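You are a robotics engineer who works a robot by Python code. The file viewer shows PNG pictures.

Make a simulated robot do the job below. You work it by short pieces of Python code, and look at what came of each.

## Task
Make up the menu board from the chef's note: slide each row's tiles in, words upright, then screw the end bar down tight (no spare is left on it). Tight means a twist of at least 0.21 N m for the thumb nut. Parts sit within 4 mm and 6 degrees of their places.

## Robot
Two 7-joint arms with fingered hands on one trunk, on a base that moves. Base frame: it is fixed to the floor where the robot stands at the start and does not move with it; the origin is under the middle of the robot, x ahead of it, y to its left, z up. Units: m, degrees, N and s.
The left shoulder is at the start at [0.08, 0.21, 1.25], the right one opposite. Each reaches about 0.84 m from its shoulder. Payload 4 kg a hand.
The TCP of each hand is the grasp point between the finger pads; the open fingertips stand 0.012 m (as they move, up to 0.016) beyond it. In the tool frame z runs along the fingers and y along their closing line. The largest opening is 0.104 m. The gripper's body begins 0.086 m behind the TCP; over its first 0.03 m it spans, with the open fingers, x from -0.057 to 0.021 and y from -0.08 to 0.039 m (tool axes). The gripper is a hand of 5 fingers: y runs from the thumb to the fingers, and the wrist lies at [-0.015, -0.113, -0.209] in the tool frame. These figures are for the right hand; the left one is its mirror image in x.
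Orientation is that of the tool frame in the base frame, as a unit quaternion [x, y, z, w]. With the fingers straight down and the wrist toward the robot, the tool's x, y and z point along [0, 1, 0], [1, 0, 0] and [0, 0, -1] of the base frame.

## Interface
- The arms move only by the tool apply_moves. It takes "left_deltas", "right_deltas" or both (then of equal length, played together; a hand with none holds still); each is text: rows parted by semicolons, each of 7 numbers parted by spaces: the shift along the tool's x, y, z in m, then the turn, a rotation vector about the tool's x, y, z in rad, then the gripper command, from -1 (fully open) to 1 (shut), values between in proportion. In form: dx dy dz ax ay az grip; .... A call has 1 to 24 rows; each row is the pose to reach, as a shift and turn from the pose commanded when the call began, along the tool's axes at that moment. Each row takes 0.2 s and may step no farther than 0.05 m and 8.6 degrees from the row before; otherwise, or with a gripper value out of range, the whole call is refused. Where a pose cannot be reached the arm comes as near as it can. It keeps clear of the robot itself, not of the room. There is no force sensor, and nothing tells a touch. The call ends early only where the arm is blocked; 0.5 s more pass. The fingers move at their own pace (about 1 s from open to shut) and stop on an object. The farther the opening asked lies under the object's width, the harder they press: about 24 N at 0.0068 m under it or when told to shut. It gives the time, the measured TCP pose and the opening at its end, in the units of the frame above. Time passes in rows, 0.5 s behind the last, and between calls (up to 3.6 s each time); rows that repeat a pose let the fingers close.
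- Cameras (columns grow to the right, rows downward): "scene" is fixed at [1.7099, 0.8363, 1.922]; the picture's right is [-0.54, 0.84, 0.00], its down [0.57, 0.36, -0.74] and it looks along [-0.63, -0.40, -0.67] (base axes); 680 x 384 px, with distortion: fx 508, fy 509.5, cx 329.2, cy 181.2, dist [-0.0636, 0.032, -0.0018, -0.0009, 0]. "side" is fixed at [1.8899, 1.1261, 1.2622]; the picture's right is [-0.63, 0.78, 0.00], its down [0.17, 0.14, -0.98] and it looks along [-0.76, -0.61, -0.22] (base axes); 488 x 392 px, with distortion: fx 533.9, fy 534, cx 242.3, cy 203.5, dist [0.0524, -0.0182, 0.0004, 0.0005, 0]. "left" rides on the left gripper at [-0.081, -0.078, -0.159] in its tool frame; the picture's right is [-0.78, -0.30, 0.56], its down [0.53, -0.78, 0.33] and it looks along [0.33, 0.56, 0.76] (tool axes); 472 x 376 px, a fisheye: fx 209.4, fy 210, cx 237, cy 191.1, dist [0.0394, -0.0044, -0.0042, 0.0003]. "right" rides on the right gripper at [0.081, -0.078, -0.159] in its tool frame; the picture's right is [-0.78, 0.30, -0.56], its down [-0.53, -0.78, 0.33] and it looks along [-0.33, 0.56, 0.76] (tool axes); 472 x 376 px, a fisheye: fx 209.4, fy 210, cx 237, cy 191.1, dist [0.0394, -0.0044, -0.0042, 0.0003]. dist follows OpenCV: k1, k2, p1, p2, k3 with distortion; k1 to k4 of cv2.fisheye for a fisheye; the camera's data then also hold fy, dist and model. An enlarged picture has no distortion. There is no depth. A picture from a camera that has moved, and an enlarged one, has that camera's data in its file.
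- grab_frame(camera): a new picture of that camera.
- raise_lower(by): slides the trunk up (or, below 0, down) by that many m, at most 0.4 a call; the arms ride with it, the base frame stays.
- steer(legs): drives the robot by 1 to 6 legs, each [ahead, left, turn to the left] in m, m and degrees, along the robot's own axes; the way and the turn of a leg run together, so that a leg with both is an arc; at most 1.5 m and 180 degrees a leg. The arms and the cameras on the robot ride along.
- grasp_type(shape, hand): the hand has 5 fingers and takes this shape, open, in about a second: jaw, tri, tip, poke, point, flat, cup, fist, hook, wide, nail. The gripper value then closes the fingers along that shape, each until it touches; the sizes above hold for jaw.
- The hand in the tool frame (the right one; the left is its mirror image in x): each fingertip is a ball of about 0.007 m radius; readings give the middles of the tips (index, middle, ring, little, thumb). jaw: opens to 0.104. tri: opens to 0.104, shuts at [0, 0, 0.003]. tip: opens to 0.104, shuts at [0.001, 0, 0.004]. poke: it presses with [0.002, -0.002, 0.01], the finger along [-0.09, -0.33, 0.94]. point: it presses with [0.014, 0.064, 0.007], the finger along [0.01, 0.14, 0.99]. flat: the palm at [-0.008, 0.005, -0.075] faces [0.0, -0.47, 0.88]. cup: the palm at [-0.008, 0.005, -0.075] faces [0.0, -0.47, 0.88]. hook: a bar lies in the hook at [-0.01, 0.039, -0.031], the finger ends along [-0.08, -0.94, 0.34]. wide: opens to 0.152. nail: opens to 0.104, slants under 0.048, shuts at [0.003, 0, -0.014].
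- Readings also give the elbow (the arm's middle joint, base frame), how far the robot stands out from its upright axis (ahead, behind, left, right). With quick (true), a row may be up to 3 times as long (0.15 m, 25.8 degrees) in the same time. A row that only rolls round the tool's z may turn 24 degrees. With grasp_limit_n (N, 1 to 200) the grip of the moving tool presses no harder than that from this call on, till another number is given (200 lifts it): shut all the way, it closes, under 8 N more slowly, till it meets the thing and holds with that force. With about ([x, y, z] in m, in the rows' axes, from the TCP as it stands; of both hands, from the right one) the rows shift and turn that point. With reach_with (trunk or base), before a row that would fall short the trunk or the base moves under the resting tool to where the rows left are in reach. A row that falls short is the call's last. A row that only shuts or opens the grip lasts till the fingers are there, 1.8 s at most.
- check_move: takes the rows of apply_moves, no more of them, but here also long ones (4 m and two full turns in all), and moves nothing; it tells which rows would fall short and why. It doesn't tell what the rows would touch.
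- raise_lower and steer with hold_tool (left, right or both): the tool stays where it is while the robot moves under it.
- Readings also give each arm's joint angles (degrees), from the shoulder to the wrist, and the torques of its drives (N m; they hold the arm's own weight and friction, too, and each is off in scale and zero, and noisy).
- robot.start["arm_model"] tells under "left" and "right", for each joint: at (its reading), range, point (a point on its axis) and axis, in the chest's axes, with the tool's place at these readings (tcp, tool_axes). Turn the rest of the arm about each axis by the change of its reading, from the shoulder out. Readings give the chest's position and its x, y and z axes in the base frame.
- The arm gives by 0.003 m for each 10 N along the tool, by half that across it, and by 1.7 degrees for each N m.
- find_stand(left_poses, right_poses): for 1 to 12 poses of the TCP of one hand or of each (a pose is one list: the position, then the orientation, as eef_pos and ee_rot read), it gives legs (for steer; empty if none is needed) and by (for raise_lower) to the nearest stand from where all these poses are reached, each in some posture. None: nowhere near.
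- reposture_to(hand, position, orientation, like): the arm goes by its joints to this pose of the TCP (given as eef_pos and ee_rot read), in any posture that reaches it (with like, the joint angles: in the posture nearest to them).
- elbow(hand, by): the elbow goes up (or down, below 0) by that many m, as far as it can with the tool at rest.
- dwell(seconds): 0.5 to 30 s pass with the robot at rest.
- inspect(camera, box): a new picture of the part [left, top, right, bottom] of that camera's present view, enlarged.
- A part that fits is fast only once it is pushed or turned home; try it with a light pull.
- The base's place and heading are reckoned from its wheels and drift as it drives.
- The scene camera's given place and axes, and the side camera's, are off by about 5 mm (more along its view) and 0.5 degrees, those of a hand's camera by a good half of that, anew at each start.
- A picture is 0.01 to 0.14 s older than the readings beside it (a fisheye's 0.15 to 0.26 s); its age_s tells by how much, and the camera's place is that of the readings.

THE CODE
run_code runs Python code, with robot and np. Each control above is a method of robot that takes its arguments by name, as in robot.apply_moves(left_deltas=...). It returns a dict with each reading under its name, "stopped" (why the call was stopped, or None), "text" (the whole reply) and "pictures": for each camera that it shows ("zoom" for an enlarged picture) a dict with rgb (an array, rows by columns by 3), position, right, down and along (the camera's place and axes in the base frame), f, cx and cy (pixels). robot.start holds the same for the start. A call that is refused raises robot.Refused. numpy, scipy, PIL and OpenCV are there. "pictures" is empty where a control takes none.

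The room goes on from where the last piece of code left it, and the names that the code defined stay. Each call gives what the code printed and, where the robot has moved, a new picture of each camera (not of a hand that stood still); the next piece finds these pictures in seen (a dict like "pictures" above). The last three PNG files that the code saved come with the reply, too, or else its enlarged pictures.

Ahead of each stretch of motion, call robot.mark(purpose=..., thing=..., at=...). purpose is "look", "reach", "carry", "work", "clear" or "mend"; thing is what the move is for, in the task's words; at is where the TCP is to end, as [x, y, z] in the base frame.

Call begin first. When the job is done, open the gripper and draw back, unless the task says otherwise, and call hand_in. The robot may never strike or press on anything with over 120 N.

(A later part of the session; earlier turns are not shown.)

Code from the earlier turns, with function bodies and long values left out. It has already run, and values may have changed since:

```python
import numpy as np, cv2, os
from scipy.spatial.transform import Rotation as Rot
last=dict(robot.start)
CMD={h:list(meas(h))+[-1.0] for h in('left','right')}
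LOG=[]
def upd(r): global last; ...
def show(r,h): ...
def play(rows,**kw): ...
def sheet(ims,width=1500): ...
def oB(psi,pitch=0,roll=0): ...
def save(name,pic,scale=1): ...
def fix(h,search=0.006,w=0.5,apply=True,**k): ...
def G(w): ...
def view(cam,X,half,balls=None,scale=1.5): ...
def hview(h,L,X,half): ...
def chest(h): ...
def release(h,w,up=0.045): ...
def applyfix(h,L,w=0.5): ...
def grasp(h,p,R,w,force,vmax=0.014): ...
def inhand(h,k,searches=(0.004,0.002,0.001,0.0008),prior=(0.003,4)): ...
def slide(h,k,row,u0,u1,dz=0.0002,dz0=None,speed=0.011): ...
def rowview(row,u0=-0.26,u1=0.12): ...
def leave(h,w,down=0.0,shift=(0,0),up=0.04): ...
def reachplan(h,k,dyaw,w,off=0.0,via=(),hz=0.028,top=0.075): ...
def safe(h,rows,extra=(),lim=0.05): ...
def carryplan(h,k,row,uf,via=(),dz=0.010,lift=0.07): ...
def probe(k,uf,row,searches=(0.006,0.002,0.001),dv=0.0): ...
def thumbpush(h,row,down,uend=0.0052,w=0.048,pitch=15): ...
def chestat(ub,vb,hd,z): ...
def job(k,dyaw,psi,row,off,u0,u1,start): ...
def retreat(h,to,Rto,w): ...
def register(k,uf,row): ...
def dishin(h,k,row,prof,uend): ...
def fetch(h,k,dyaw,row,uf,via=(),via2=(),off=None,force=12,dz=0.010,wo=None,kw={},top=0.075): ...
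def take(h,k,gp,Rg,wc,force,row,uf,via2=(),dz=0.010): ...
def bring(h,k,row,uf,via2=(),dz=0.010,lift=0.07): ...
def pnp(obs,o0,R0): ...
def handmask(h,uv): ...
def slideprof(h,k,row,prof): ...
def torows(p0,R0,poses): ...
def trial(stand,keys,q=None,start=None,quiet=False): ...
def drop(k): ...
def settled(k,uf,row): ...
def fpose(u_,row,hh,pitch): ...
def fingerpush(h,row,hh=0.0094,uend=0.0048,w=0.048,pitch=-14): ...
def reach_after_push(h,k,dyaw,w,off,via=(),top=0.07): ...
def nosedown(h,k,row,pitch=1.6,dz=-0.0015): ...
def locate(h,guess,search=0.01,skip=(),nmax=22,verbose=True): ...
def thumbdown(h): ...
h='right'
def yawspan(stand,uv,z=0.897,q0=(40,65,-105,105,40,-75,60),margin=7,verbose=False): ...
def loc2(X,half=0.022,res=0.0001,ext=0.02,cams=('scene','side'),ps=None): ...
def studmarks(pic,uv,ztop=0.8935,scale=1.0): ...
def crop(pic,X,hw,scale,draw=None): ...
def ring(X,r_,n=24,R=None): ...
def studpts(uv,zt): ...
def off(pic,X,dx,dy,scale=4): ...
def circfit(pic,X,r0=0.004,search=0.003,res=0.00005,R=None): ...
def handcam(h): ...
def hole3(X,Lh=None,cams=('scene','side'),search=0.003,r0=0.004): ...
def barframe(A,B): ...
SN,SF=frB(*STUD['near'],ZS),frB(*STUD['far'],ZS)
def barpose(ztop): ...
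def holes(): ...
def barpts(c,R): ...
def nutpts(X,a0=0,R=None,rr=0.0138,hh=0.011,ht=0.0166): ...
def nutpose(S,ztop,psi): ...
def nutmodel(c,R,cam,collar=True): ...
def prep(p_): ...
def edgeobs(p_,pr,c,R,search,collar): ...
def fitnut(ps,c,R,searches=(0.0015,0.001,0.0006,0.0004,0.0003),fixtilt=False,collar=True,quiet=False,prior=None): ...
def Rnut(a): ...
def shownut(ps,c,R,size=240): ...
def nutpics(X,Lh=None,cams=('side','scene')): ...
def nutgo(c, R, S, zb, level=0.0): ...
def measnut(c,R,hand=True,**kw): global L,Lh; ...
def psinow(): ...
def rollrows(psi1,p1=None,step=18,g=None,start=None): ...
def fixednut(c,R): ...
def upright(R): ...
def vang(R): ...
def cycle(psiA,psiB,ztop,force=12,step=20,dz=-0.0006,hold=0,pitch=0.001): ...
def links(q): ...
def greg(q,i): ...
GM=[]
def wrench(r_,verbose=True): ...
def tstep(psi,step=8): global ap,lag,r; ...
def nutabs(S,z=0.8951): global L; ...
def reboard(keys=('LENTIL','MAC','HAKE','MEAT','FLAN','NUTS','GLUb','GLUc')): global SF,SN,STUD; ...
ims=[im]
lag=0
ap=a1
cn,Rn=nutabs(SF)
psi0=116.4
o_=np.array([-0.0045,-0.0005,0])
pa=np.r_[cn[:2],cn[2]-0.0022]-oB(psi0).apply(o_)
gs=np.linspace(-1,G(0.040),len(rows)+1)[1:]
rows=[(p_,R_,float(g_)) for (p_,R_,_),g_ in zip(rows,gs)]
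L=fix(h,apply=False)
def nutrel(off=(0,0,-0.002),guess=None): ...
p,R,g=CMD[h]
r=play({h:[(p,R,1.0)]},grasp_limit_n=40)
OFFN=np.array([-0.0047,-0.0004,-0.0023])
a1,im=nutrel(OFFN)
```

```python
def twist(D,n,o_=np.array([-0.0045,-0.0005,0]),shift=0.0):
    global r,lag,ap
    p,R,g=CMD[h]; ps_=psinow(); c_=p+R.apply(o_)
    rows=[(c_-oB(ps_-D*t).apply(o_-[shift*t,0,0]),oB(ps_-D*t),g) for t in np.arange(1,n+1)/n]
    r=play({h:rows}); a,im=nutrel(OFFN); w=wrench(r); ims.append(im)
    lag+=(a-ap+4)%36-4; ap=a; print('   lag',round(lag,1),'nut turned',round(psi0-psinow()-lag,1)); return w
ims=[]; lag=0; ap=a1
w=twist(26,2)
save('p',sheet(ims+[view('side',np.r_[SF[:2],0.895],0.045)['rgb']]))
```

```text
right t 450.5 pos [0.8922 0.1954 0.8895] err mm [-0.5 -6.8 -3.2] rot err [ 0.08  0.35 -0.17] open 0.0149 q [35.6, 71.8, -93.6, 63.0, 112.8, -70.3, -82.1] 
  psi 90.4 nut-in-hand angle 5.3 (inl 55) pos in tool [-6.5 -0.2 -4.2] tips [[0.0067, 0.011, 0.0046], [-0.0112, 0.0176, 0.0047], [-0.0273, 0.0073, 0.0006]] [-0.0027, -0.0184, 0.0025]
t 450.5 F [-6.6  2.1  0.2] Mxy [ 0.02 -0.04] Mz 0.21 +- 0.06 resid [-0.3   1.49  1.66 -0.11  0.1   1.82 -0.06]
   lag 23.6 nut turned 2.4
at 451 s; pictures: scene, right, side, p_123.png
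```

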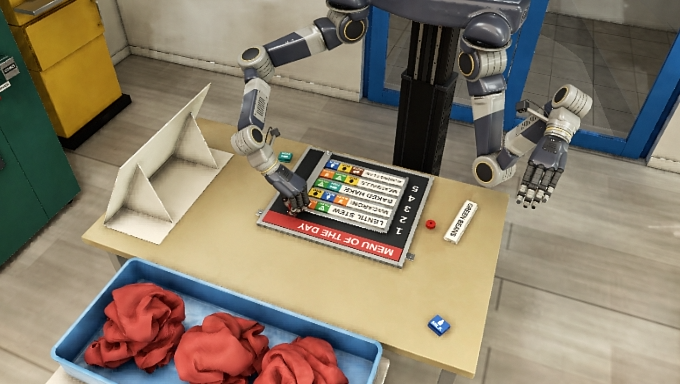

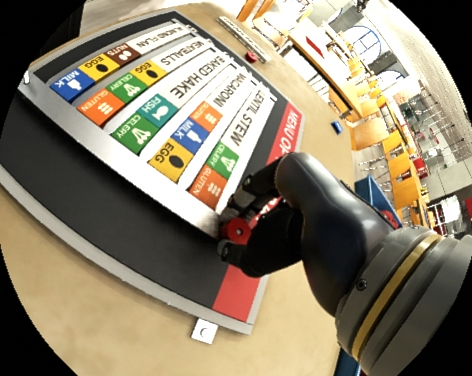

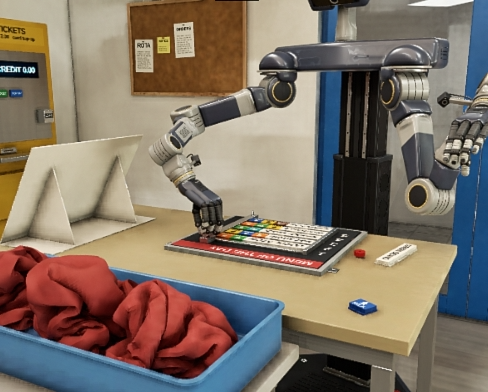

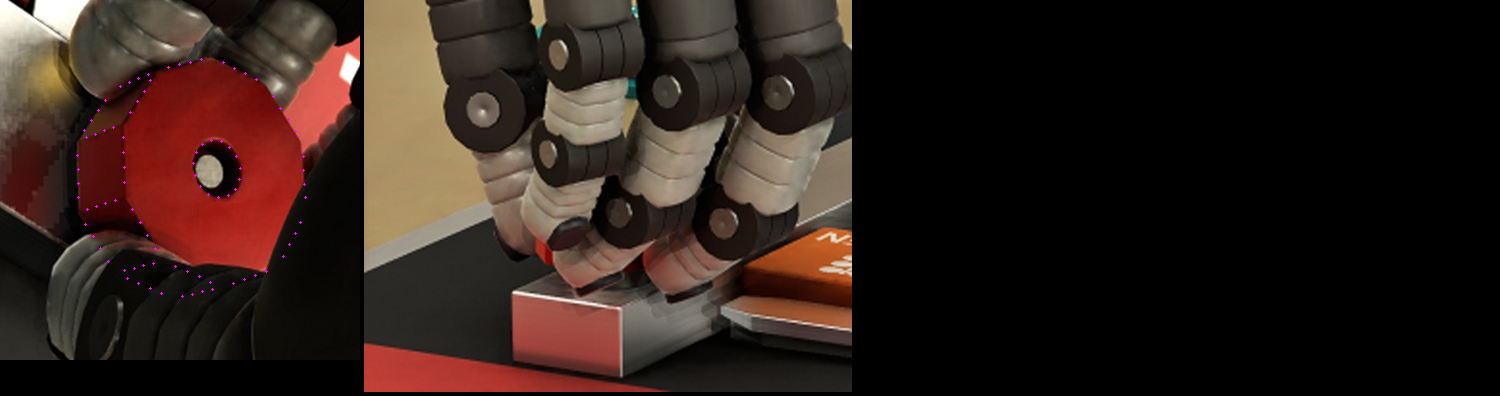

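```python
for r_ in LOG:
    if 333<r_['time']<347: wrench(r_)
print()
for r_ in LOG[-20:]:
    w=wrench(r_,False); Rr=Rot.from_quat(r_['right_ee_rot']); Fw=Rr.apply(w[:3])
    print(r_['time'],'Fworld',Fw.round(1),'Mz %.2f'%w[5],'eef',r_['right_eef_pos'],'chest',r_['chest position'],r_['chest axes'][2][:2],r_['robot x, y, heading'])
print([np.round(g_[:1],3) for g_ in GM]); q=np.array(last['right_joint angles'])
# hand mass moment as seen by each wrist joint
for i in (4,5,6): print(i,GM[i][-3:].round(3))
```

```text
t 333.6 F [ 0.   0.2 -1. ] Mxy [-0.02  0.01] Mz 0.02 +- 0.06 resid [ 0.31  0.34  0.09  0.45 -0.12  0.12  0.03]
t 334.9 F [-0.2 -0.2 -2.3] Mxy [0.04 0.01] Mz -0.08 +- 0.06 resid [-0.23  1.65  0.56  0.12 -0.1   0.11 -0.06]
t 340.0 F [-0.4 -0.1 -1.7] Mxy [-0.04  0.03] Mz 0.03 +- 0.06 resid [-0.09 -0.45  0.71 -0.21  0.2   0.12  0.04]
t 341.0 F [ 0.1  0.  -2.4] Mxy [0.   0.01] Mz -0.02 +- 0.06 resid [-0.1   0.29  0.55  0.43  0.28  0.05  0.01]
t 342.5 F [ 0.2  0.4 -0.4] Mxy [-0.03  0.01] Mz -0.03 +- 0.06 resid [-0.04 -0.42  0.06  0.03  0.18 -0.01 -0.01]
t 343.2 F [ 0.2 -0.6 -2.9] Mxy [-0.    0.01] Mz -0.02 +- 0.06 resid [ 0.01  0.46  0.73  0.33  0.24 -0.03  0.01]
t 344.4 F [-0.9  0.  -1. ] Mxy [-0.02  0.  ] Mz -0.06 +- 0.06 resid [ 0.04  0.38  0.4   0.07  0.1   0.21 -0.08]
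t 346.3 F [ 0.4 -0.5 -0.3] Mxy [-0.03  0.  ] Mz 0.02 +- 0.06 resid [ 0.36  0.34 -0.04 -0.14  0.04 -0.08  0.03]

421.6 Fworld [-4.7 -3.3 -0.7] Mz 0.15 eef [0.9011, 0.1977, 0.8926] chest [0.3867, 0.3212, 1.2444] [0.0031, 0.0014] [0.385, 0.3192, -0.1]
426.4 Fworld [-0.1 -0.2 -0.2] Mz -0.01 eef [0.8975, 0.1973, 0.8926] chest [0.3852, 0.3205, 1.2474] [0.0023, 0.0005] [0.3849, 0.3193, -0.1]
427.5 Fworld [ 3.8 -0.5 -1.6] Mz 0.12 eef [0.8959, 0.1982, 0.8938] chest [0.3837, 0.3192, 1.2468] [0.0015, 0.0003] [0.3849, 0.3193, -0.1]
428.6 Fworld [ 3.6 -0.3 -1.5] Mz 0.28 eef [0.8967, 0.1993, 0.8926] chest [0.3839, 0.3205, 1.245] [0.0014, 0.0004] [0.3849, 0.3192, -0.1]
429.7 Fworld [ -2.8 -12.2   2.6] Mz 0.14 eef [0.8997, 0.2042, 0.8921] chest [0.3862, 0.3232, 1.2448] [0.0033, 0.0023] [0.3851, 0.3195, -0.1]
430.8 Fworld [ -6.5 -13.9  -1.2] Mz 0.05 eef [0.9003, 0.2046, 0.8951] chest [0.3854, 0.3225, 1.2471] [0.003, 0.0028] [0.385, 0.3193, -0.1]
432.0 Fworld [-0.4 -0.1  0.1] Mz -0.02 eef [0.898, 0.1973, 0.8914] chest [0.3844, 0.3197, 1.2468] [0.0021, 0.0008] [0.3849, 0.3192, -0.2]
435.4 Fworld [ 0.7 -0.7  1.1] Mz 0.03 eef [0.8992, 0.1976, 0.8908] chest [0.3856, 0.3201, 1.2447] [0.0025, 0.0006] [0.3849, 0.3193, -0.1]
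436.3 Fworld [2.4 0.2 0.9] Mz 0.07 eef [0.8973, 0.1974, 0.8906] chest [0.3853, 0.3197, 1.2448] [0.0023, 0.0003] [0.3849, 0.3192, -0.1]
437.0 Fworld [2.7 0.4 0.8] Mz 0.20 eef [0.8973, 0.1981, 0.8902] chest [0.3835, 0.32, 1.2461] [0.0014, 0.0] [0.3849, 0.3192, -0.1]
437.7 Fworld [ 4.6 -0.3  1.2] Mz 0.22 eef [0.897, 0.1983, 0.8903] chest [0.3837, 0.3204, 1.2461] [0.0015, 0.0003] [0.3849, 0.3193, -0.1]
438.4 Fworld [ 5.7 -2.2  1. ] Mz 0.18 eef [0.8947, 0.198, 0.8907] chest [0.384, 0.3198, 1.2454] [0.0013, 0.0005] [0.3849, 0.3193, -0.1]
440.4 Fworld [-0.1  0.  -0.4] Mz 0.07 eef [0.8994, 0.1975, 0.8907] chest [0.3847, 0.3189, 1.2466] [0.0023, 0.0003] [0.3849, 0.3192, -0.1]
443.1 Fworld [-0.1  0.3  0.4] Mz -0.01 eef [0.8984, 0.1989, 0.8911] chest [0.3844, 0.3209, 1.2442] [0.0026, 0.0002] [0.3849, 0.3193, -0.1]
444.2 Fworld [ 1.5 -0.7  1.6] Mz 0.20 eef [0.8996, 0.201, 0.8892] chest [0.3848, 0.3203, 1.2453] [0.0021, 0.0001] [0.3849, 0.3193, -0.1]
445.7 Fworld [-0.  -0.2 -0.3] Mz -0.02 eef [0.9006, 0.1986, 0.8907] chest [0.385, 0.3205, 1.2453] [0.0023, 0.0003] [0.3849, 0.3192, -0.1]
446.6 Fworld [ 0.1 -0.  -0. ] Mz -0.04 eef [0.899, 0.199, 0.8897] chest [0.385, 0.3206, 1.2453] [0.0023, 0.0003] [0.3849, 0.3193, -0.1]
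448.3 Fworld [ 0.   0.  -0.3] Mz 0.08 eef [0.8957, 0.1956, 0.8898] chest [0.3864, 0.3204, 1.2459] [0.0025, 0.0006] [0.3849, 0.3193, -0.1]
449.6 Fworld [ 0.7  0.4 -0.6] Mz -0.06 eef [0.8957, 0.1955, 0.8897] chest [0.3862, 0.3202, 1.2459] [0.0024, 0.0004] [0.3849, 0.3192, -0.1]
450.5 Fworld [ 6.   3.3 -0.2] Mz 0.21 eef [0.8922, 0.1954, 0.8895] chest [0.3824, 0.319, 1.2458] [0.0013, -0.0003] [0.3848, 0.3192, -0.2]
[array([-0.19]), array([0.772]), array([0.151]), array([0.672]), array([0.077]), array([0.672]), array([0.003])]
4 [ 0.29  -0.014 -0.572]
5 [ 0.373  0.004 -0.477]
6 [-0.212  0.153 -0.161]
at 451 s; pictures: none, as the robot has not moved
```

```python
import time as _t
# 2-D model in mm, N. World frame = tool frame at closing; +rotation = tightening. Vectorised over parameter sets.
def gripsim(Pm,a0,nut0,tips0,path,thumb=True,nsub=14,tight=None,rec=None):
    # Pm: dict of arrays; path: list of (turn deg, shift x, shift y) hand poses about the nut, relative to closing
    n=len(Pm['mu']); R0=7.3; ap_=13.13; hs=4.26; nf=len(tips0)
    b=np.tile(np.array(tips0,float)-nut0,(n,1,1))           # ball centres relative to nut centre, world
    sg=np.sign(np.array(tips0)[:,1]); isT=sg<0
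    kx=np.where(isT,Pm['kt'][:,None],Pm['kfx'][:,None]); ky=np.where(isT,Pm['kty'][:,None],Pm['kfy'][:,None])
    ff=np.where(isT,Pm['F'][:,None],-Pm['F'][:,None]*Pm['share'][:,None]/max(1,(~isT).sum()))
    d0=np.tile(np.array(tips0,float),(n,1,1)); d0[:,:,0]=np.array(rec if rec is not None else np.array(tips0)[:,0])
    hd=np.zeros((n,2)); ft=np.zeros((n,nf)); th=np.zeros(n)+np.radians(180-a0)   # vertex angle in tool sense
    out=[]; prev=(0,0,0); nut0=np.array(nut0,float); th0=th.copy()
    for tgt in [(0,0,0)]+list(path):
        steps=max(int(max(abs(tgt[0]-prev[0]),abs(tgt[1]-prev[1])*4,abs(tgt[2]-prev[2])*4)*nsub),1); peak=np.zeros(n); pp=np.radians(prev[0])
        for it in range(steps+50):
            t=min(1,(it+1)/steps); cur=[prev[j]+(tgt[j]-prev[j])*t for j in range(3)]; ps_=np.radians(cur[0]); c,s=np.cos(ps_),np.sin(ps_); dps=ps_-pp; pp=ps_
            nx,ny=nut0[0]-cur[1],nut0[1]-cur[2]
            X=b[...,0]-hd[:,None,0]; Y=b[...,1]-hd[:,None,1]; dx=c*X+s*Y+nx; dy=-s*X+c*Y+ny
            fx=kx*(d0[...,0]-dx); fy=ky*(d0[...,1]-dy)+ff; Fx=c*fx-s*fy; Fy=s*fx+c*fy
            ang=np.arctan2(b[...,1],b[...,0]); fn=(np.floor((ang-th[:,None])/(np.pi/5))+0.5)*np.pi/5+th[:,None]; cn_,sn_=np.cos(fn),np.sin(fn)
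            tt=np.clip(-b[...,0]*sn_+b[...,1]*cn_,-hs,hs); qx=ap_*cn_-tt*sn_; qy=ap_*sn_+tt*cn_; ex=b[...,0]-qx; ey=b[...,1]-qy; dist=np.hypot(ex,ey); ex/=dist; ey/=dist
            pen=np.maximum(R0-dist,0); N=Pm['kn'][:,None]*pen; mu=np.where(isT,Pm['mut'][:,None],Pm['mu'][:,None]); ft=np.clip(ft,-mu*N,mu*N)   # ft: tangential force on the nut
            cx=qx-ex*pen/2; cy=qy-ey*pen/2; gx=-N*ex-ft*ey; gy=-N*ey+ft*ex
            M=(cx*gy-cy*gx).sum(1)/1000; peak=np.maximum(peak,M)
            dth=np.zeros(n) if tight is None else np.maximum(M-tight[0]-tight[1]*np.degrees(th-th0),0)*0.03
            th=th+dth; vx=(Fx-gx)/45; vy=(Fy-gy)/45; b[...,0]+=vx; b[...,1]+=vy
            rel_=(-vx*ey+vy*ex)-dps*(dist+pen/2)-dth[:,None]*np.hypot(cx,cy); ft=ft+20*rel_
            hd+=(-np.stack([Fx.sum(1),Fy.sum(1)],1)-Pm['ka'][:,None]*hd)/45
        prev=tgt; Gx,Gy=gx.sum(1),gy.sum(1)
        out.append(dict(M=M,peak=peak,Fx=c*Gx+s*Gy,Fy=-s*Gx+c*Gy,dx=dx.copy(),dy=dy.copy(),nx=nx-(c*hd[:,0]+s*hd[:,1]),adv=np.degrees(th-th0),N=N.copy()))
    return out
DATA=[(9.6,(0.2,0.3),[(8.8,15.5),(-9.2,16.3),(1.1,-17.9)],[9,-9,0.3],[(20,(10.3,14.4),(-8.5,16.6),(-4.3,-16.7),-3.4,1.4,0.20)]),
 (1.3,(0.8,-0.8),[(10,14.8),(-9,16.4),(0.3,-18.6)],[9,-9,0.3],[(13.5,(10.1,14.3),(-7.8,16.4),(-4,-18.1),-2.4,0,0.07),(21.5,(10.3,13.7),(-8.9,15.6),(-3.4,-18.2),-2.7,0.5,0.20),(27,(10.3,13.7),(-7.7,17.2),(-2.4,-17.9),-4.5,0.3,0.22),(33.5,(9.4,12.6),(-7.7,17.2),(5.5,-17.4),-6,-0.7,0.18)]),
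 (23.7,(0.2,-3.0),[(9.1,13.8),(-9,14.2),(0.8,-20.5)],[9,-9,0.3],[(40,(10.3,11.9),(-5.2,14.3),(-10.5,-16.8),-1.6,-0.5,0.20)]),
 (17.8,(-4.3,-0.6),[(5.8,14.3),(-11.1,16.7),(0.1,-18.8)],[6,-11.2,0.1],[(0.01,(5.8,14.3),(-11.1,16.7),(0.1,-18.8),-0.8,-0.1,-0.03),(25.5,(6.7,11.0),(-11.2,17.6),(-2.7,-18.4),-6.6,2.1,0.225)])]
KEYS=['mu','mut','F','kt','kty','kfx','kfy','ka','share']; LO=np.log([0.15,0.15,8,0.3,0.5,1,0.4,1.8,0.9]); HI=np.log([1.3,1.3,30,5,5,12,5,5,1.1])
def mk(X): Pm={k_:np.exp(X[:,i]) for i,k_ in enumerate(KEYS)}; Pm['kn']=Pm['F']/3.0; return Pm
def cost(X,show=False):
    Pm=mk(X); C=np.zeros(len(X))
    for a0,nut0,t0,rec,obs in DATA:
        o=gripsim(Pm,a0,nut0,t0,[(x_[0],0,0) for x_ in obs],rec=rec,nsub=8)[1:]
        for oo,x_ in zip(o,obs):
            tp=np.array(x_[1:4]); e=np.c_[(oo['dx']-tp[:,0])/[1,1,1.2],(oo['dy']-tp[:,1])/1.2,(oo['Fx']-x_[4])/1.0,(oo['Fy']-x_[5])/1.2,(oo['M']-x_[6])/0.05]
            C+=np.log1p(e**2/4).sum(1)*4
            if show: print('  lag',x_[0],'dx',oo['dx'][0].round(1),tp[:,0],'F %.1f %.1f (%.1f %.1f)'%(oo['Fx'][0],oo['Fy'][0],x_[4],x_[5]),'M %.2f (%.2f) peak %.2f'%(oo['M'][0],x_[6],oo['peak'][0]))
    return np.nan_to_num(C,nan=1e4)
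rng=np.random.default_rng(0); X=LO+(HI-LO)*rng.random((500,len(KEYS))); t0_=_t.time(); C=cost(X); print(_t.time()-t0_)
for gen in range(14):
    a_,b_,c_=rng.integers(0,len(X),(3,len(X))); top=np.argsort(C)[rng.integers(0,60,len(X))]
    Y=np.clip(np.where(rng.random(X.shape)<0.85,X[top]+0.55*(X[b_]-X[c_]),X),LO,HI); Cy=cost(Y); m=Cy<C; X[m]=Y[m]; C[m]=Cy[m]
    if _t.time()-t0_>45: break
i=np.argsort(C); print(gen,KEYS); print(np.c_[np.exp(X[i[:8]]).round(2),C[i[:8]].round(1)]); cost(X[i[:1]],True)
```

```text
1.1004819869995117
13 ['mu', 'mut', 'F', 'kt', 'kty', 'kfx', 'kfy', 'ka', 'share']
[[ 1.04  0.48  8.    0.81  0.5   3.58  2.82  1.8   1.1  76.6 ]
 [ 1.12  0.53  8.    0.81  1.07  3.63  3.12  1.8   1.1  77.2 ]
 [ 0.9   0.45  9.32  0.85  0.5   3.43  3.18  1.8   1.1  77.2 ]
 [ 0.93  0.47  8.77  0.82  0.59  3.16  2.7   1.8   1.1  77.2 ]
 [ 0.94  0.43  8.32  0.73  0.56  3.76  2.53  1.85  1.03 77.4 ]
 [ 1.    0.53  8.89  0.89  0.6   4.11  2.86  1.82  1.04 77.4 ]
 [ 1.11  0.5   8.    0.79  0.5   3.84  3.56  1.8   1.1  77.5 ]
 [ 1.09  0.48  8.76  0.83  1.66  3.99  3.08  1.8   1.1  77.5 ]]
  lag 20 dx [10.6 -8.  -5.2] [10.3 -8.5 -4.3] F -4.8 -0.6 (-3.4 1.4) M 0.14 (0.20) peak 0.15
  lag 13.5 dx [10.5 -8.3 -4.5] [10.1 -7.8 -4. ] F -4.0 0.2 (-2.4 0.0) M 0.13 (0.07) peak 0.13
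  lag 21.5 dx [11.  -7.8 -6.9] [10.3 -8.9 -3.4] F -5.5 0.8 (-2.7 0.5) M 0.20 (0.20) peak 0.20
  lag 27 dx [11.1 -7.4 -8.4] [10.3 -7.7 -2.4] F -5.8 0.2 (-4.5 0.3) M 0.22 (0.22) peak 0.23
  lag 33.5 dx [10.6 -6.9 -9.2] [ 9.4 -7.7  5.5] F -4.0 -0.6 (-6.0 -0.7) M 0.21 (0.18) peak 0.22
  lag 40 dx [10.5 -7.3 -9.2] [ 10.3  -5.2 -10.5] F -1.7 -1.0 (-1.6 -0.5) M 0.17 (0.20) peak 0.21
  lag 0.01 dx [  6.3 -11.4  -0.2] [  5.8 -11.1   0.1] F -0.2 -1.2 (-0.8 -0.1) M 0.00 (-0.03) peak 0.00
  lag 25.5 dx [ 7.1 -9.3 -6.5] [  6.7 -11.2  -2.7] F -5.9 0.5 (-6.6 2.1) M 0.20 (0.23) peak 0.20
at 451 s; pictures: none, as the robot has not moved
```

```python
p,R,g=CMD[h]
r=play({h:[(p+R.apply([0,-0.0025,0]),R,g),(p+R.apply([0,-0.005,0]),R,g)]}); w=wrench(r)
a,im=nutrel(OFFN+[-0.002,0.001,0]); print(r['right_fingertips'])
save('p',sheet([im,view('side',np.r_[SF[:2],0.895],0.045)['rgb']]))
```

```text
right t 451.4 pos [0.8923 0.1941 0.8902] err mm [-1.4 -3.2 -2.5] rot err [0.31 0.38 0.06] open 0.0126 q [36.0, 71.6, -93.5, 62.9, 112.9, -70.7, -82.7] 
t 451.4 F [-6.  -2.8  0.8] Mxy [ 0.03 -0.02] Mz 0.23 +- 0.06 resid [ 1.61  1.82  1.11 -1.79 -0.93  1.47 -0.08]
  psi 90.4 nut-in-hand angle 7.3 (inl 47) pos in tool [-6.8  1.5 -3.9] tips [[0.0065, 0.0111, 0.0034], [-0.0114, 0.0189, 0.0052], [-0.0273, 0.0073, 0.0006]] [-0.0009, -0.0153, 0.0031]
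[[0.0065, 0.0111, 0.0034], [-0.0114, 0.0189, 0.0052], [-0.0273, 0.0073, 0.0006], [-0.0437, 0.0099, -0.0115], [-0.0009, -0.0153, 0.0031]]
at 451 s; pictures: scene, side, p_124.png
```

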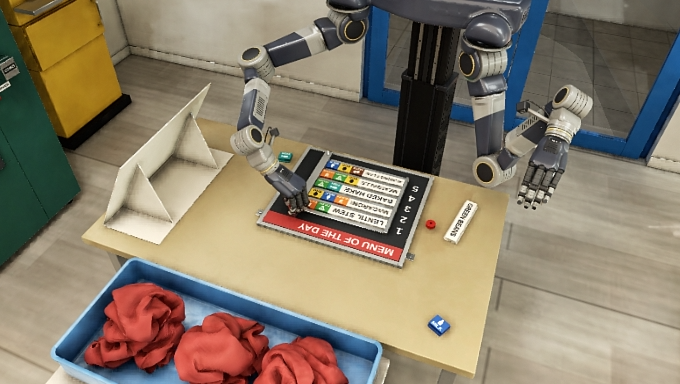

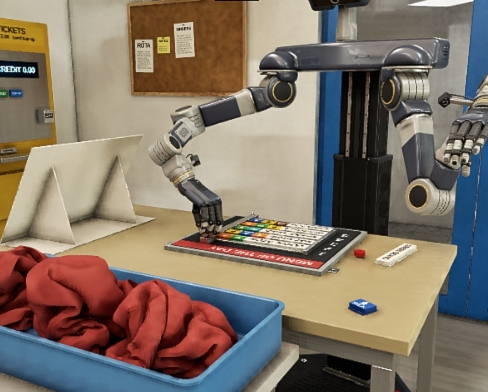

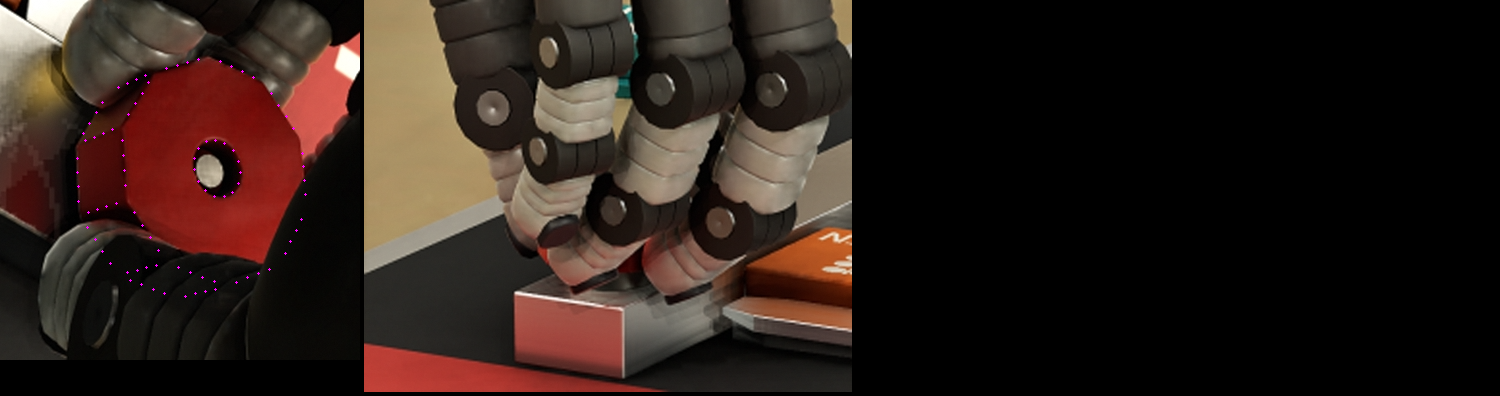

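```python
DATA2=[(a0,n0,t0,rec,[((x_[0],0,0),)+x_[1:] for x_ in obs]) for a0,n0,t0,rec,obs in DATA]
DATA2[3][4].append(((25.5,0,-5),(6.5,11.1),(-11.4,18.9),(-0.9,-15.3),-6.0,-2.8,0.20))
LO=np.log([0.2,0.1,4,0.3,0.3,1,0.4,1.0,0.9]); HI=np.log([1.6,1.6,30,5,5,15,5,5,1.1])
def cost(X,show=False):
    Pm=mk(X); C=np.zeros(len(X))
    for a0,nut0,t0,rec,obs in DATA2:
        o=gripsim(Pm,a0,nut0,t0,[x_[0] for x_ in obs],rec=rec,nsub=8)[1:]
        for oo,x_ in zip(o,obs):
            tp=np.array(x_[1:4]); e=np.c_[(oo['dx']-tp[:,0])/[1,1,1.5],(oo['dy']-tp[:,1])/1.2,(oo['Fx']-x_[4])/1.0,(oo['Fy']-x_[5])/1.0,(oo['M']-x_[6])/0.05]
            C+=np.log1p(e**2/9).sum(1)*9
            if show: print('  ',x_[0],'dx',oo['dx'][0].round(1),tp[:,0],'F %.1f %.1f (%.1f %.1f)'%(oo['Fx'][0],oo['Fy'][0],x_[4],x_[5]),'M %.2f (%.2f) peak %.2f'%(oo['M'][0],x_[6],oo['peak'][0]))
    return np.nan_to_num(C,nan=1e4)
X=LO+(HI-LO)*rng.random((600,len(KEYS))); t0_=_t.time(); C=cost(X)
for gen in range(40):
    b_,c_=rng.integers(0,len(X),(2,len(X))); top=np.argsort(C)[rng.integers(0,150,len(X))]
    Y=np.clip(np.where(rng.random(X.shape)<0.85,X[top]+0.55*(X[b_]-X[c_]),X),LO,HI); Cy=cost(Y); m=Cy<C; X[m]=Y[m]; C[m]=Cy[m]
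    if _t.time()-t0_>45: break
i=np.argsort(C); print(gen,KEYS); print(np.c_[np.exp(X[i[::40][:10]]).round(2),C[i[::40][:10]].round(1)]); cost(X[i[:1]],True); XB=X[i[:300:10]]
```

```text
29 ['mu', 'mut', 'F', 'kt', 'kty', 'kfx', 'kfy', 'ka', 'share']
[[ 1.6   1.    4.91  1.17  1.83  3.77  2.14  1.16  0.91 82.5 ]
 [ 1.42  0.7   7.01  1.18  2.19  4.13  2.77  1.    0.98 84.5 ]
 [ 1.6   1.05  4.52  1.16  1.69  3.75  2.1   1.25  1.1  85.2 ]
 [ 1.41  0.75  5.71  1.02  1.4   5.46  2.33  1.02  0.97 85.7 ]
 [ 1.37  0.89  4.85  1.14  1.14  3.88  1.81  1.08  0.96 86.2 ]
 [ 1.46  0.94  4.    1.05  0.96  3.48  1.69  1.01  1.1  86.6 ]
 [ 1.31  0.89  5.31  1.03  2.43  5.65  1.92  1.06  1.08 87.  ]
 [ 1.56  0.68  5.31  0.97  1.28  3.6   2.52  1.11  1.09 87.4 ]
 [ 1.33  0.66  5.28  0.89  1.43  3.19  1.95  1.    1.04 87.8 ]
 [ 1.44  0.85  5.12  1.15  1.89  2.63  2.05  1.    0.9  88.4 ]]
   (20, 0, 0) dx [10.3 -8.2 -3.8] [10.3 -8.5 -4.3] F -4.4 -0.2 (-3.4 1.4) M 0.14 (0.20) peak 0.16
   (13.5, 0, 0) dx [10.4 -8.3 -4.3] [10.1 -7.8 -4. ] F -2.4 0.2 (-2.4 0.0) M 0.16 (0.07) peak 0.16
   (21.5, 0, 0) dx [10.8 -8.  -5.9] [10.3 -8.9 -3.4] F -3.6 0.7 (-2.7 0.5) M 0.22 (0.20) peak 0.22
   (27, 0, 0) dx [10.8 -7.6 -6.6] [10.3 -7.7 -2.4] F -4.5 0.4 (-4.5 0.3) M 0.24 (0.22) peak 0.25
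   (33.5, 0, 0) dx [10.1 -7.3 -4.1] [ 9.4 -7.7  5.5] F -6.4 -0.1 (-6.0 -0.7) M 0.17 (0.18) peak 0.23
   (40, 0, 0) dx [10.3 -7.5 -6.3] [ 10.3  -5.2 -10.5] F -1.4 -1.1 (-1.6 -0.5) M 0.20 (0.20) peak 0.24
   (0.01, 0, 0) dx [  6.3 -11.4  -0.2] [  5.8 -11.1   0.1] F -0.1 -0.7 (-0.8 -0.1) M 0.00 (-0.03) peak 0.00
   (25.5, 0, 0) dx [ 6.8 -9.6 -3.9] [  6.7 -11.2  -2.7] F -6.5 0.7 (-6.6 2.1) M 0.16 (0.23) peak 0.20
   (25.5, 0, -5) dx [  6.4 -10.2  -0.4] [  6.5 -11.4  -0.9] F -4.8 -4.3 (-6.0 -2.8) M 0.08 (0.20) peak 0.16
at 451 s; pictures: none, as the robot has not moved
```

```python
alt=np.log([[0.85,0.6,12,1.0,1.2,4,1.5,1.5,1],[0.42,0.42,24,1.2,1.5,5,1.5,1.5,1],[0.6,0.5,17,1.1,1.2,5,1.2,1.5,1],[1.0,0.5,9,0.85,0.6,3.5,2.0,1.6,1]])
XE=np.vstack([XB[:6],alt]); Pm=mk(XE)
t4=[(5.8,14.3),(-11.1,16.7),(0.1,-18.8)]; rec4=[6,-11.2,0.1]
def rep(name,o): print(name.ljust(46),'peak',np.max([x_['peak'] for x_ in o],0).round(2),'adv',o[-1]['adv'].round(),'|F| %.0f'%np.max([np.hypot(x_['Fx'],x_['Fy']).mean() for x_ in o]),'thumb x',o[-1]['dx'][:,2].round()[[0,6,7,9]])
base=[(25.5,0,0),(25.5,0,-5)]
for nm,ext in [('turn15',[(40,0,-5)]),('y-10 turn15',[(25.5,0,-10),(40,0,-10)]),('y-10 turn30',[(25.5,0,-10),(55,0,-10)]),('y-10 x-4 turn15',[(25.5,-2,-10),(40,-4,-10)]),('y-10 x-6 turn30',[(25.5,-3,-10),(55,-6,-10)]),('y-14 x-6 turn30',[(25.5,-3,-14),(55,-6,-14)]),('y-10 x-10 turn30',[(25.5,-5,-10),(55,-10,-10)])]:
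    rep('now: '+nm,gripsim(Pm,17.8,(-4.3,-0.6),t4,base+ext,rec=rec4,nsub=8,tight=(0.25,0.003)))
tt=[(9,15.5),(-9,15.5),(0.3,-18.4)]
for a0 in(0,12,24):
    for sx,sy in((0,0),(0,-8),(-4,-8),(0,-12),(-5,-12)):
        rep('tri a0=%d shift %d,%d turn50'%(a0,sx,sy),gripsim(Pm,a0,(0.2,-0.5),tt,[(0,0,sy),(25,sx/2,sy),(50,sx,sy)],rec=[9,-9,0.3],nsub=8,tight=(0.25,0.003)))
```

```text
now: turn15                                    peak [0.2  0.2  0.19 0.21 0.21 0.2  0.25 0.23 0.23 0.21] adv [0. 0. 0. 0. 0. 0. 0. 0. 0. 0.] |F| 8 thumb x [ -1. -10. -11.  -4.]
now: y-10 turn15                               peak [0.2  0.2  0.19 0.21 0.21 0.2  0.23 0.23 0.23 0.21] adv [0. 0. 0. 0. 0. 0. 0. 0. 0. 0.] |F| 11 thumb x [ -1.  -4. -11.  -3.]
now: y-10 turn30                               peak [0.2  0.2  0.19 0.21 0.21 0.2  0.23 0.28 0.25 0.21] adv [0. 0. 0. 0. 0. 0. 0. 2. 0. 0.] |F| 13 thumb x [ -1.  -2. -15.  -2.]
now: y-10 x-4 turn15                           peak [0.2  0.2  0.19 0.21 0.21 0.2  0.24 0.23 0.23 0.21] adv [0. 0. 0. 0. 0. 0. 0. 0. 0. 0.] |F| 14 thumb x [ -1.  -7. -10.  -3.]
now: y-10 x-6 turn30                           peak [0.2  0.2  0.19 0.21 0.21 0.2  0.24 0.29 0.3  0.23] adv [0. 0. 0. 0. 0. 0. 0. 5. 5. 0.] |F| 16 thumb x [ -1.  -5. -13.  -4.]
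now: y-14 x-6 turn30                           peak [0.2  0.2  0.19 0.21 0.21 0.2  0.23 0.29 0.24 0.21] adv [0. 0. 0. 0. 0. 0. 0. 4. 0. 0.] |F| 19 thumb x [ -1.  -3. -13.  -3.]
now: y-10 x-10 turn30                          peak [0.2  0.2  0.19 0.21 0.21 0.2  0.27 0.3  0.3  0.26] adv [0. 0. 0. 0. 0. 0. 2. 6. 6. 1.] |F| 19 thumb x [ -1.  -6. -11.  -4.]
tri a0=0 shift 0,0 turn50                      peak [0.23 0.22 0.23 0.25 0.26 0.26 0.29 0.25 0.27 0.26] adv [0. 0. 0. 0. 0. 0. 5. 0. 1. 0.] |F| 3 thumb x [ -5. -12. -12. -11.]
tri a0=0 shift 0,-8 turn50                     peak [0.18 0.18 0.2  0.21 0.22 0.21 0.29 0.26 0.27 0.26] adv [0. 0. 0. 0. 0. 0. 4. 1. 2. 1.] |F| 11 thumb x [ -1. -10. -13.  -9.]
tri a0=0 shift -4,-8 turn50                    peak [0.21 0.2  0.22 0.23 0.24 0.23 0.32 0.27 0.27 0.3 ] adv [0. 0. 0. 0. 0. 0. 9. 1. 1. 5.] |F| 14 thumb x [ -1. -11. -11. -11.]
tri a0=0 shift 0,-12 turn50                    peak [0.13 0.14 0.16 0.16 0.18 0.19 0.26 0.28 0.28 0.24] adv [0. 0. 0. 0. 0. 0. 1. 3. 2. 0.] |F| 14 thumb x [ -1.  -8. -15.  -8.]
tri a0=0 shift -5,-12 turn50                   peak [0.16 0.16 0.19 0.18 0.21 0.21 0.3  0.28 0.27 0.27] adv [0. 0. 0. 0. 0. 0. 7. 2. 2. 2.] |F| 17 thumb x [ -1.  -9. -11.  -8.]
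tri a0=12 shift 0,0 turn50                     peak [0.24 0.24 0.23 0.25 0.26 0.23 0.26 0.21 0.23 0.25] adv [0. 0. 0. 0. 0. 0. 1. 0. 0. 0.] |F| 4 thumb x [ -7. -12. -13. -10.]
tri a0=12 shift 0,-8 turn50                    peak [0.17 0.17 0.18 0.18 0.19 0.19 0.26 0.21 0.23 0.25] adv [0. 0. 0. 0. 0. 0. 1. 0. 0. 0.] |F| 11 thumb x [ -1. -10. -13. -10.]
tri a0=12 shift -4,-8 turn50                   peak [0.19 0.19 0.2  0.21 0.22 0.22 0.27 0.23 0.25 0.27] adv [0. 0. 0. 0. 0. 0. 2. 0. 0. 2.] |F| 13 thumb x [ -1. -10. -12.  -9.]
tri a0=12 shift 0,-12 turn50                   peak [0.12 0.12 0.14 0.13 0.16 0.16 0.25 0.21 0.23 0.23] adv [0. 0. 0. 0. 0. 0. 0. 0. 0. 0.] |F| 13 thumb x [ -1. -10. -13.  -9.]
tri a0=12 shift -5,-12 turn50                  peak [0.17 0.16 0.18 0.17 0.2  0.21 0.27 0.24 0.26 0.26] adv [0. 0. 0. 0. 0. 0. 1. 0. 0. 1.] |F| 16 thumb x [ -1.  -9. -12.  -8.]
tri a0=24 shift 0,0 turn50                     peak [0.26 0.25 0.25 0.26 0.26 0.24 0.3  0.28 0.29 0.3 ] adv [0. 0. 0. 1. 1. 0. 6. 3. 3. 5.] |F| 6 thumb x [ -4. -12. -13. -12.]
tri a0=24 shift 0,-8 turn50                    peak [0.17 0.17 0.19 0.19 0.21 0.21 0.3  0.28 0.29 0.28] adv [0. 0. 0. 0. 0. 0. 5. 2. 3. 3.] |F| 11 thumb x [ -1. -12. -13. -12.]
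tri a0=24 shift -4,-8 turn50                   peak [0.21 0.2  0.22 0.21 0.24 0.24 0.31 0.29 0.3  0.3 ] adv [0. 0. 0. 0. 0. 0. 7. 4. 5. 6.] |F| 14 thumb x [ -1. -11. -12. -11.]
tri a0=24 shift 0,-12 turn50                   peak [0.14 0.14 0.15 0.16 0.17 0.17 0.29 0.28 0.29 0.27] adv [0. 0. 0. 0. 0. 0. 4. 2. 3. 2.] |F| 13 thumb x [ -1. -12. -13. -12.]
tri a0=24 shift -5,-12 turn50                  peak [0.17 0.17 0.19 0.17 0.2  0.21 0.31 0.3  0.3  0.29] adv [0. 0. 0. 0. 0. 0. 7. 5. 6. 5.] |F| 16 thumb x [ -1. -10. -12. -10.]
at 451 s; pictures: none, as the robot has not moved
```

```python
def gsim2(Pm,a0,nx0,fxs,W,steps=(60,260,260),tight=(0.25,0.003)):
    # per-sample strategy: a0, nut x offset, waypoints W[n,3,(turn,sx,sy)]; fxs: finger x's (thumb last)
    n=len(a0); R0=7.3; ap_=13.13; hs=4.26; nf=len(fxs); isT=np.arange(nf)==nf-1
    relx=np.array(fxs)[None]-nx0[:,None]; rr=np.where(isT,17.6,18.6); touch=np.abs(relx)<rr-1.0
    y0=np.where(touch,np.sqrt(np.maximum(rr**2-relx**2,1)),7.3)*np.where(isT,-1,1); b=np.stack([relx,y0],-1)
    kx=np.where(isT,Pm['kt'][:,None],Pm['kfx'][:,None]); ky=np.where(isT,Pm['kty'][:,None],Pm['kfy'][:,None])
    ff=np.where(isT,Pm['F'][:,None],-Pm['F'][:,None]*touch/np.maximum(touch[:,:-1].sum(1),1)[:,None]); mu=np.where(isT,Pm['mut'][:,None],Pm['mu'][:,None])
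    d0x=np.array(fxs)[None]; d0y=y0.copy(); hd=np.zeros((n,2)); ft=np.zeros((n,nf)); th=np.radians(180-a0); th0=th.copy(); prev=np.zeros((n,3)); pp=np.zeros(n); peak=np.zeros(n); Fm=np.zeros(n); off=np.zeros(n)
    seq=[(np.zeros((n,3)),40)]+[(W[:,j],steps[j]) for j in range(W.shape[1])]
    for tgt,ns in seq:
        for it in range(ns):
            cur=prev+(tgt-prev)*(it+1)/ns; ps_=np.radians(cur[:,0]); c,s=np.cos(ps_)[:,None],np.sin(ps_)[:,None]; dps=(ps_-pp)[:,None]; pp=ps_
            nx,ny=(nx0-cur[:,1])[:,None],-cur[:,2][:,None]
            X=b[...,0]-hd[:,None,0]; Y=b[...,1]-hd[:,None,1]; dx=c*X+s*Y+nx; dy=-s*X+c*Y+ny
            fx=kx*(d0x-dx); fy=ky*(d0y-dy)+ff; Fx=c*fx-s*fy; Fy=s*fx+c*fy
            ang=np.arctan2(b[...,1],b[...,0]); fn=(np.floor((ang-th[:,None])/(np.pi/5))+0.5)*np.pi/5+th[:,None]; cn_,sn_=np.cos(fn),np.sin(fn)
            tt=np.clip(-b[...,0]*sn_+b[...,1]*cn_,-hs,hs); qx=ap_*cn_-tt*sn_; qy=ap_*sn_+tt*cn_; ex=b[...,0]-qx; ey=b[...,1]-qy; dist=np.hypot(ex,ey); ex/=dist; ey/=dist
            pen=np.maximum(R0-dist,0); N=Pm['kn'][:,None]*pen*(1+np.maximum(pen-3,0)*0.7); ft=np.clip(ft,-mu*N,mu*N)
            cx=qx-ex*pen/2; cy=qy-ey*pen/2; gx=-N*ex-ft*ey; gy=-N*ey+ft*ex
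            M=(cx*gy-cy*gx).sum(1)/1000; peak=np.maximum(peak,M); dth=np.maximum(M-tight[0]-tight[1]*np.degrees(th-th0),0)*0.05
            th=th+dth; vx=(Fx-gx)/45; vy=(Fy-gy)/45; b[...,0]+=vx; b[...,1]+=vy
            ft=ft+20*((-vx*ey+vy*ex)-dps*(dist+pen/2)-dth[:,None]*np.hypot(cx,cy))
            hd+=(-np.stack([Fx.sum(1),Fy.sum(1)],1)-Pm['ka'][:,None]*hd)/45; Fm=np.maximum(Fm,np.hypot(gx.sum(1),gy.sum(1)))
            off=np.maximum(off,np.abs(np.degrees(np.arctan2(dx[:,-1]-nx[:,0],-(dy[:,-1]-ny[:,0])))))
        prev=tgt
    return np.degrees(th-th0),peak,Fm,off
ENS=XE[[0,1,3,6,7,8,9]]; ne=len(ENS)
SLO=np.array([0,-9,-5,-14, 10,-16,-16, 5,-18,-18.]); SHI=np.array([36,4,5,6, 45,8,8, 45,8,8.])
def evals(S,fxs):
    Sx=np.repeat(S,ne,0); Pm=mk(np.tile(ENS,(len(S),1))); z=np.zeros(len(Sx))
    W=np.stack([np.c_[z,Sx[:,2],Sx[:,3]],Sx[:,4:7],np.c_[Sx[:,4]+Sx[:,7],Sx[:,8:10]]],1)
    return [x_.reshape(len(S),ne) for x_ in gsim2(Pm,Sx[:,0],Sx[:,1],fxs,W)]
def scoreS(S,fxs,Fmax):
    adv,pk,Fm,off=evals(S,fxs); v=adv+np.minimum(pk-0.25,0)*300
    return np.nan_to_num(0.5*v.mean(1)+0.5*v.min(1)-3*np.maximum(Fm.mean(1)-Fmax,0),nan=-99)
RES={}
def opt(name,fxs,Fmax,T=25):
    S=SLO+(SHI-SLO)*rng.random((150,10)); V=scoreS(S,fxs,Fmax); t0_=_t.time(); g_=0
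    while _t.time()-t0_<T:
        b_,c_=rng.integers(0,len(S),(2,len(S))); top=np.argsort(-V)[rng.integers(0,20,len(S))]
        Y=np.where(rng.random(S.shape)<0.85,S[top]+0.5*(S[b_]-S[c_]),S); Y[:,0]%=36; Y=np.clip(Y,SLO,SHI); Vy=scoreS(Y,fxs,Fmax); m=Vy>V; S[m]=Y[m]; V[m]=Vy[m]; g_+=1
    i=V.argmax(); adv,pk,Fm,off=evals(S[i:i+1],fxs); RES[name]=S[i]
    print(name,'gens',g_,S[i].round(1),'\n   adv',adv[0].round(),'peak',pk[0].round(2),'F',Fm[0].round(),'thumb off',off[0].round())
opt('tip',[1,0.3],16,15); opt('tri',[9,-9,0.3],16,15); opt('jaw',[6,-11.2,-27.3,0.1],16,15)
```

```text
tip gens 28 [31.6  0.4 -3.2 -8.4 44.6 -7.7  1.8 22.9 -9.   4.7] 
   adv [23. 17. 24. 16.  9. 16. 15.] peak [0.34 0.32 0.34 0.32 0.3  0.32 0.32] F [14. 11. 12. 18. 20. 19. 19.] thumb off [58. 54. 56. 62. 67. 63. 64.]
tri gens 23 [  6.2   3.9  -3.2  -7.6  45.   -3.9 -10.1  35.4  -8.6  -5. ] 
   adv [24. 22. 24. 28. 16. 22. 28.] peak [0.36 0.35 0.35 0.37 0.32 0.34 0.37] F [16. 15. 15. 16. 17. 16. 17.] thumb off [42. 42. 41. 56. 62. 59. 58.]
jaw gens 18 [ 5.  -7.8 -1.8  3.1 43.1 -7.5  6.4 27.9 -6.3  1.2] 
   adv [24. 26. 27. 24. 23. 22. 23.] peak [0.34 0.35 0.35 0.35 0.35 0.34 0.34] F [14. 12. 13. 16. 24. 17. 16.] thumb off [34. 38. 35. 36. 35. 34. 32.]
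at 451 s; pictures: none, as the robot has not moved
```

```python
ENS=np.vstack([XE[[0,1,3,6,7,8,9]],np.log([[1.0,0.3,12,1.0,1.2,4,1.5,1.5,1],[0.6,0.25,20,1.1,1.2,5,1.2,1.5,1]])]); ne=len(ENS); JX=[6,-11.2,-27.3,0.1]
def evalc(S,ret=False):
    Sx=np.repeat(S,ne,0); Pm=mk(np.tile(ENS,(len(S),1))); n=len(Sx); z=np.zeros(n)
    W=np.stack([np.tile([25.5,0,0],(n,1)),np.tile([25.5,0,-5],(n,1)),np.c_[25.5+Sx[:,0],Sx[:,1:3]],np.c_[25.5+Sx[:,0]+Sx[:,3],Sx[:,4:6]],np.c_[25.5+Sx[:,0]+Sx[:,3]+Sx[:,6],Sx[:,7:9]]],1)
    return [x_.reshape(len(S),ne) for x_ in gsim2(Pm,z+17.8,z-4.3,JX,W,steps=(160,80,160,160,160))]
CLO=np.array([0,-14,-14]*3,float); CHI=np.array([25,8,10]*3,float)
def scorec(S):
    adv,pk,Fm,off=evalc(S); v=adv+np.minimum(pk-0.25,0)*300
    return np.nan_to_num(0.6*v.mean(1)+0.4*v.min(1)-3*np.maximum(Fm.mean(1)-16,0)-0.5*np.maximum(off-50,0).mean(1),nan=-99)
S=CLO+(CHI-CLO)*rng.random((130,9)); V=scorec(S); t0_=_t.time(); g_=0
while _t.time()-t0_<45:
    b_,c_=rng.integers(0,len(S),(2,len(S))); top=np.argsort(-V)[rng.integers(0,20,len(S))]
    Y=np.clip(np.where(rng.random(S.shape)<0.85,S[top]+0.5*(S[b_]-S[c_]),S),CLO,CHI); Vy=scorec(Y); m=Vy>V; S[m]=Y[m]; V[m]=Vy[m]; g_+=1
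for i in np.argsort(-V)[[0,10,40]]:
    adv,pk,Fm,off=evalc(S[i:i+1]); print(g_,S[i].round(1),'\n   adv',adv[0].round(),'peak',pk[0].round(2),'F',Fm[0].round(),'thumb off',off[0].round())
adv,pk,Fm,off=evals(RES['jaw'][None],JX); print('fresh jaw',adv[0].round(),pk[0].round(2),Fm[0].round(),off[0].round())
adv,pk,Fm,off=evals(RES['tri'][None],[9,-9,0.3]); print('fresh tri',adv[0].round(),pk[0].round(2),Fm[0].round(),off[0].round())
```

```text
27 [24.7 -7.7  4.1 25.  -6.8  0.4 21.4 -8.3  0. ] 
   adv [13. 13. 15. 33. 15. 14. 12. 25. 26.] peak [0.32 0.31 0.33 0.38 0.32 0.31 0.31 0.36 0.36] F [12. 10. 11. 16. 16. 16. 17. 24. 22.] thumb off [39. 39. 38. 53. 60. 57. 48. 30. 46.]
27 [24.4 -7.   3.8 25.  -7.6  0.8 23.4 -7.9  1.8] 
   adv [14. 13. 15. 33. 14. 14. 13. 25. 27.] peak [0.33 0.32 0.33 0.38 0.32 0.31 0.31 0.37 0.36] F [11. 11. 11. 15. 15. 16. 18. 24. 22.] thumb off [41. 42. 40. 55. 64. 62. 50. 30. 46.]
27 [24.3 -8.   3.9 24.2 -5.1  1.4 25.  -9.   0.2] 
   adv [13. 13. 15. 31. 15. 15. 13. 26. 22.] peak [0.33 0.32 0.34 0.38 0.32 0.32 0.32 0.37 0.35] F [12. 10. 11. 18. 16. 16. 16. 22. 22.] thumb off [42. 42. 40. 54. 62. 60. 50. 28. 47.]
fresh jaw [24. 26. 27. 24. 23. 22. 23.  9.  0.] [0.34 0.35 0.35 0.35 0.35 0.34 0.34 0.29 0.15] [14. 12. 13. 16. 24. 17. 16. 20. 20.] [ 34.  38.  35.  36.  35.  34.  32.  34. 119.]
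fresh tri [24. 22. 24. 28. 16. 22. 28. 29. 18.] [0.36 0.35 0.35 0.37 0.32 0.34 0.37 0.37 0.33] [16. 15. 15. 16. 17. 16. 17. 17. 17.] [42. 42. 41. 56. 62. 59. 58. 56. 61.]
at 451 s; pictures: none, as the robot has not moved
```

```python
o_=np.array([-0.0045,-0.0005,0]); p,R,g=CMD[h]; CN=p+R.apply(o_+[0,0.005,0]); SH=np.array([0,-0.005,0.])
def lean(D,sx,sy,n=2):
    global r,SH,lag,ap,OFFN
    ps_=psinow(); S1=np.array([sx,sy,0])*1e-3; g=CMD[h][2]
    rows=[(CN-oB(ps_-D*t).apply(o_-(SH+(S1-SH)*t)),oB(ps_-D*t),g) for t in np.arange(1,n+1)/n]; SH=S1
    r=play({h:rows+[rows[-1]]}); w=wrench(r)
    Lh=handcam(h); best=None; ps_=psinow(); c0=CMD[h][0]+CMD[h][1].apply(OFFN); p_=hview(h,Lh,c0-[0,0,0.004],32)
    for dx,dy in((0,0),(0.003,0),(0.003,-0.003),(0,-0.003),(-0.003,0),(0.006,-0.003),(0,0.003),(0.006,0)):
        for a in(0,9,18,27):
            f=fitnut([p_],c0+CMD[h][1].apply([dx,dy,0]),Rnut(ps_+a),searches=(0.002,0.001,0.0006,0.0003),fixtilt=True,quiet=True)
            if best is None or f[2]>best[2]: best=f
        if best[2]>45: break
    a=(vang(best[1])-ps_)%36; c=CMD[h][1].inv().apply(best[0]-CMD[h][0]); OFFN=np.r_[c[:2],-0.003]
    print('  psi %.1f vertex %.1f (inl %d)'%(ps_,vang(best[1])%36,best[2]),'nut in tool',(c*1000).round(1),'twist about nut %.2f'%(w[5]-(c[0]*w[1]-c[1]*w[0])),'tips',r['right_fingertips'][:3],r['right_fingertips'][4])
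    save('p',sheet(shownut([p_],best[0],best[1],180)+[view('side',np.r_[CN[:2],0.895],0.045)['rgb'],view('scene',np.r_[CN[:2],0.895],0.06)['rgb']])); return w
OFFN=np.array([-0.005,-0.001,-0.003])
w=lean(25,-7.5,3.5,3)
```

```text
right t 452.7 pos [0.8968 0.208  0.8908] err mm [-4.3  2.2 -1.9] rot err [0.64 0.5  0.02] open 0.0039 q [42.3, 72.1, -97.9, 75.6, 104.7, -52.5, -53.3] 
t 452.7 F [-14.   -4.1   0.8] Mxy [-0.02  0.  ] Mz 0.05 +- 0.06 resid [ 4.51  5.08  1.97 -5.7  -2.43  2.11 -0.52]
  psi 65.4 vertex 19.9 (inl 11) nut in tool [-1.8 -3.1 -3.8] twist about nut 0.08 tips [[0.0083, 0.0038, 0.0038], [-0.0098, 0.0095, 0.0028], [-0.0275, 0.0048, 0.0005]] [0.0134, 0.002, -0.0028]
at 453 s; pictures: scene, right, side, p_125.png
```

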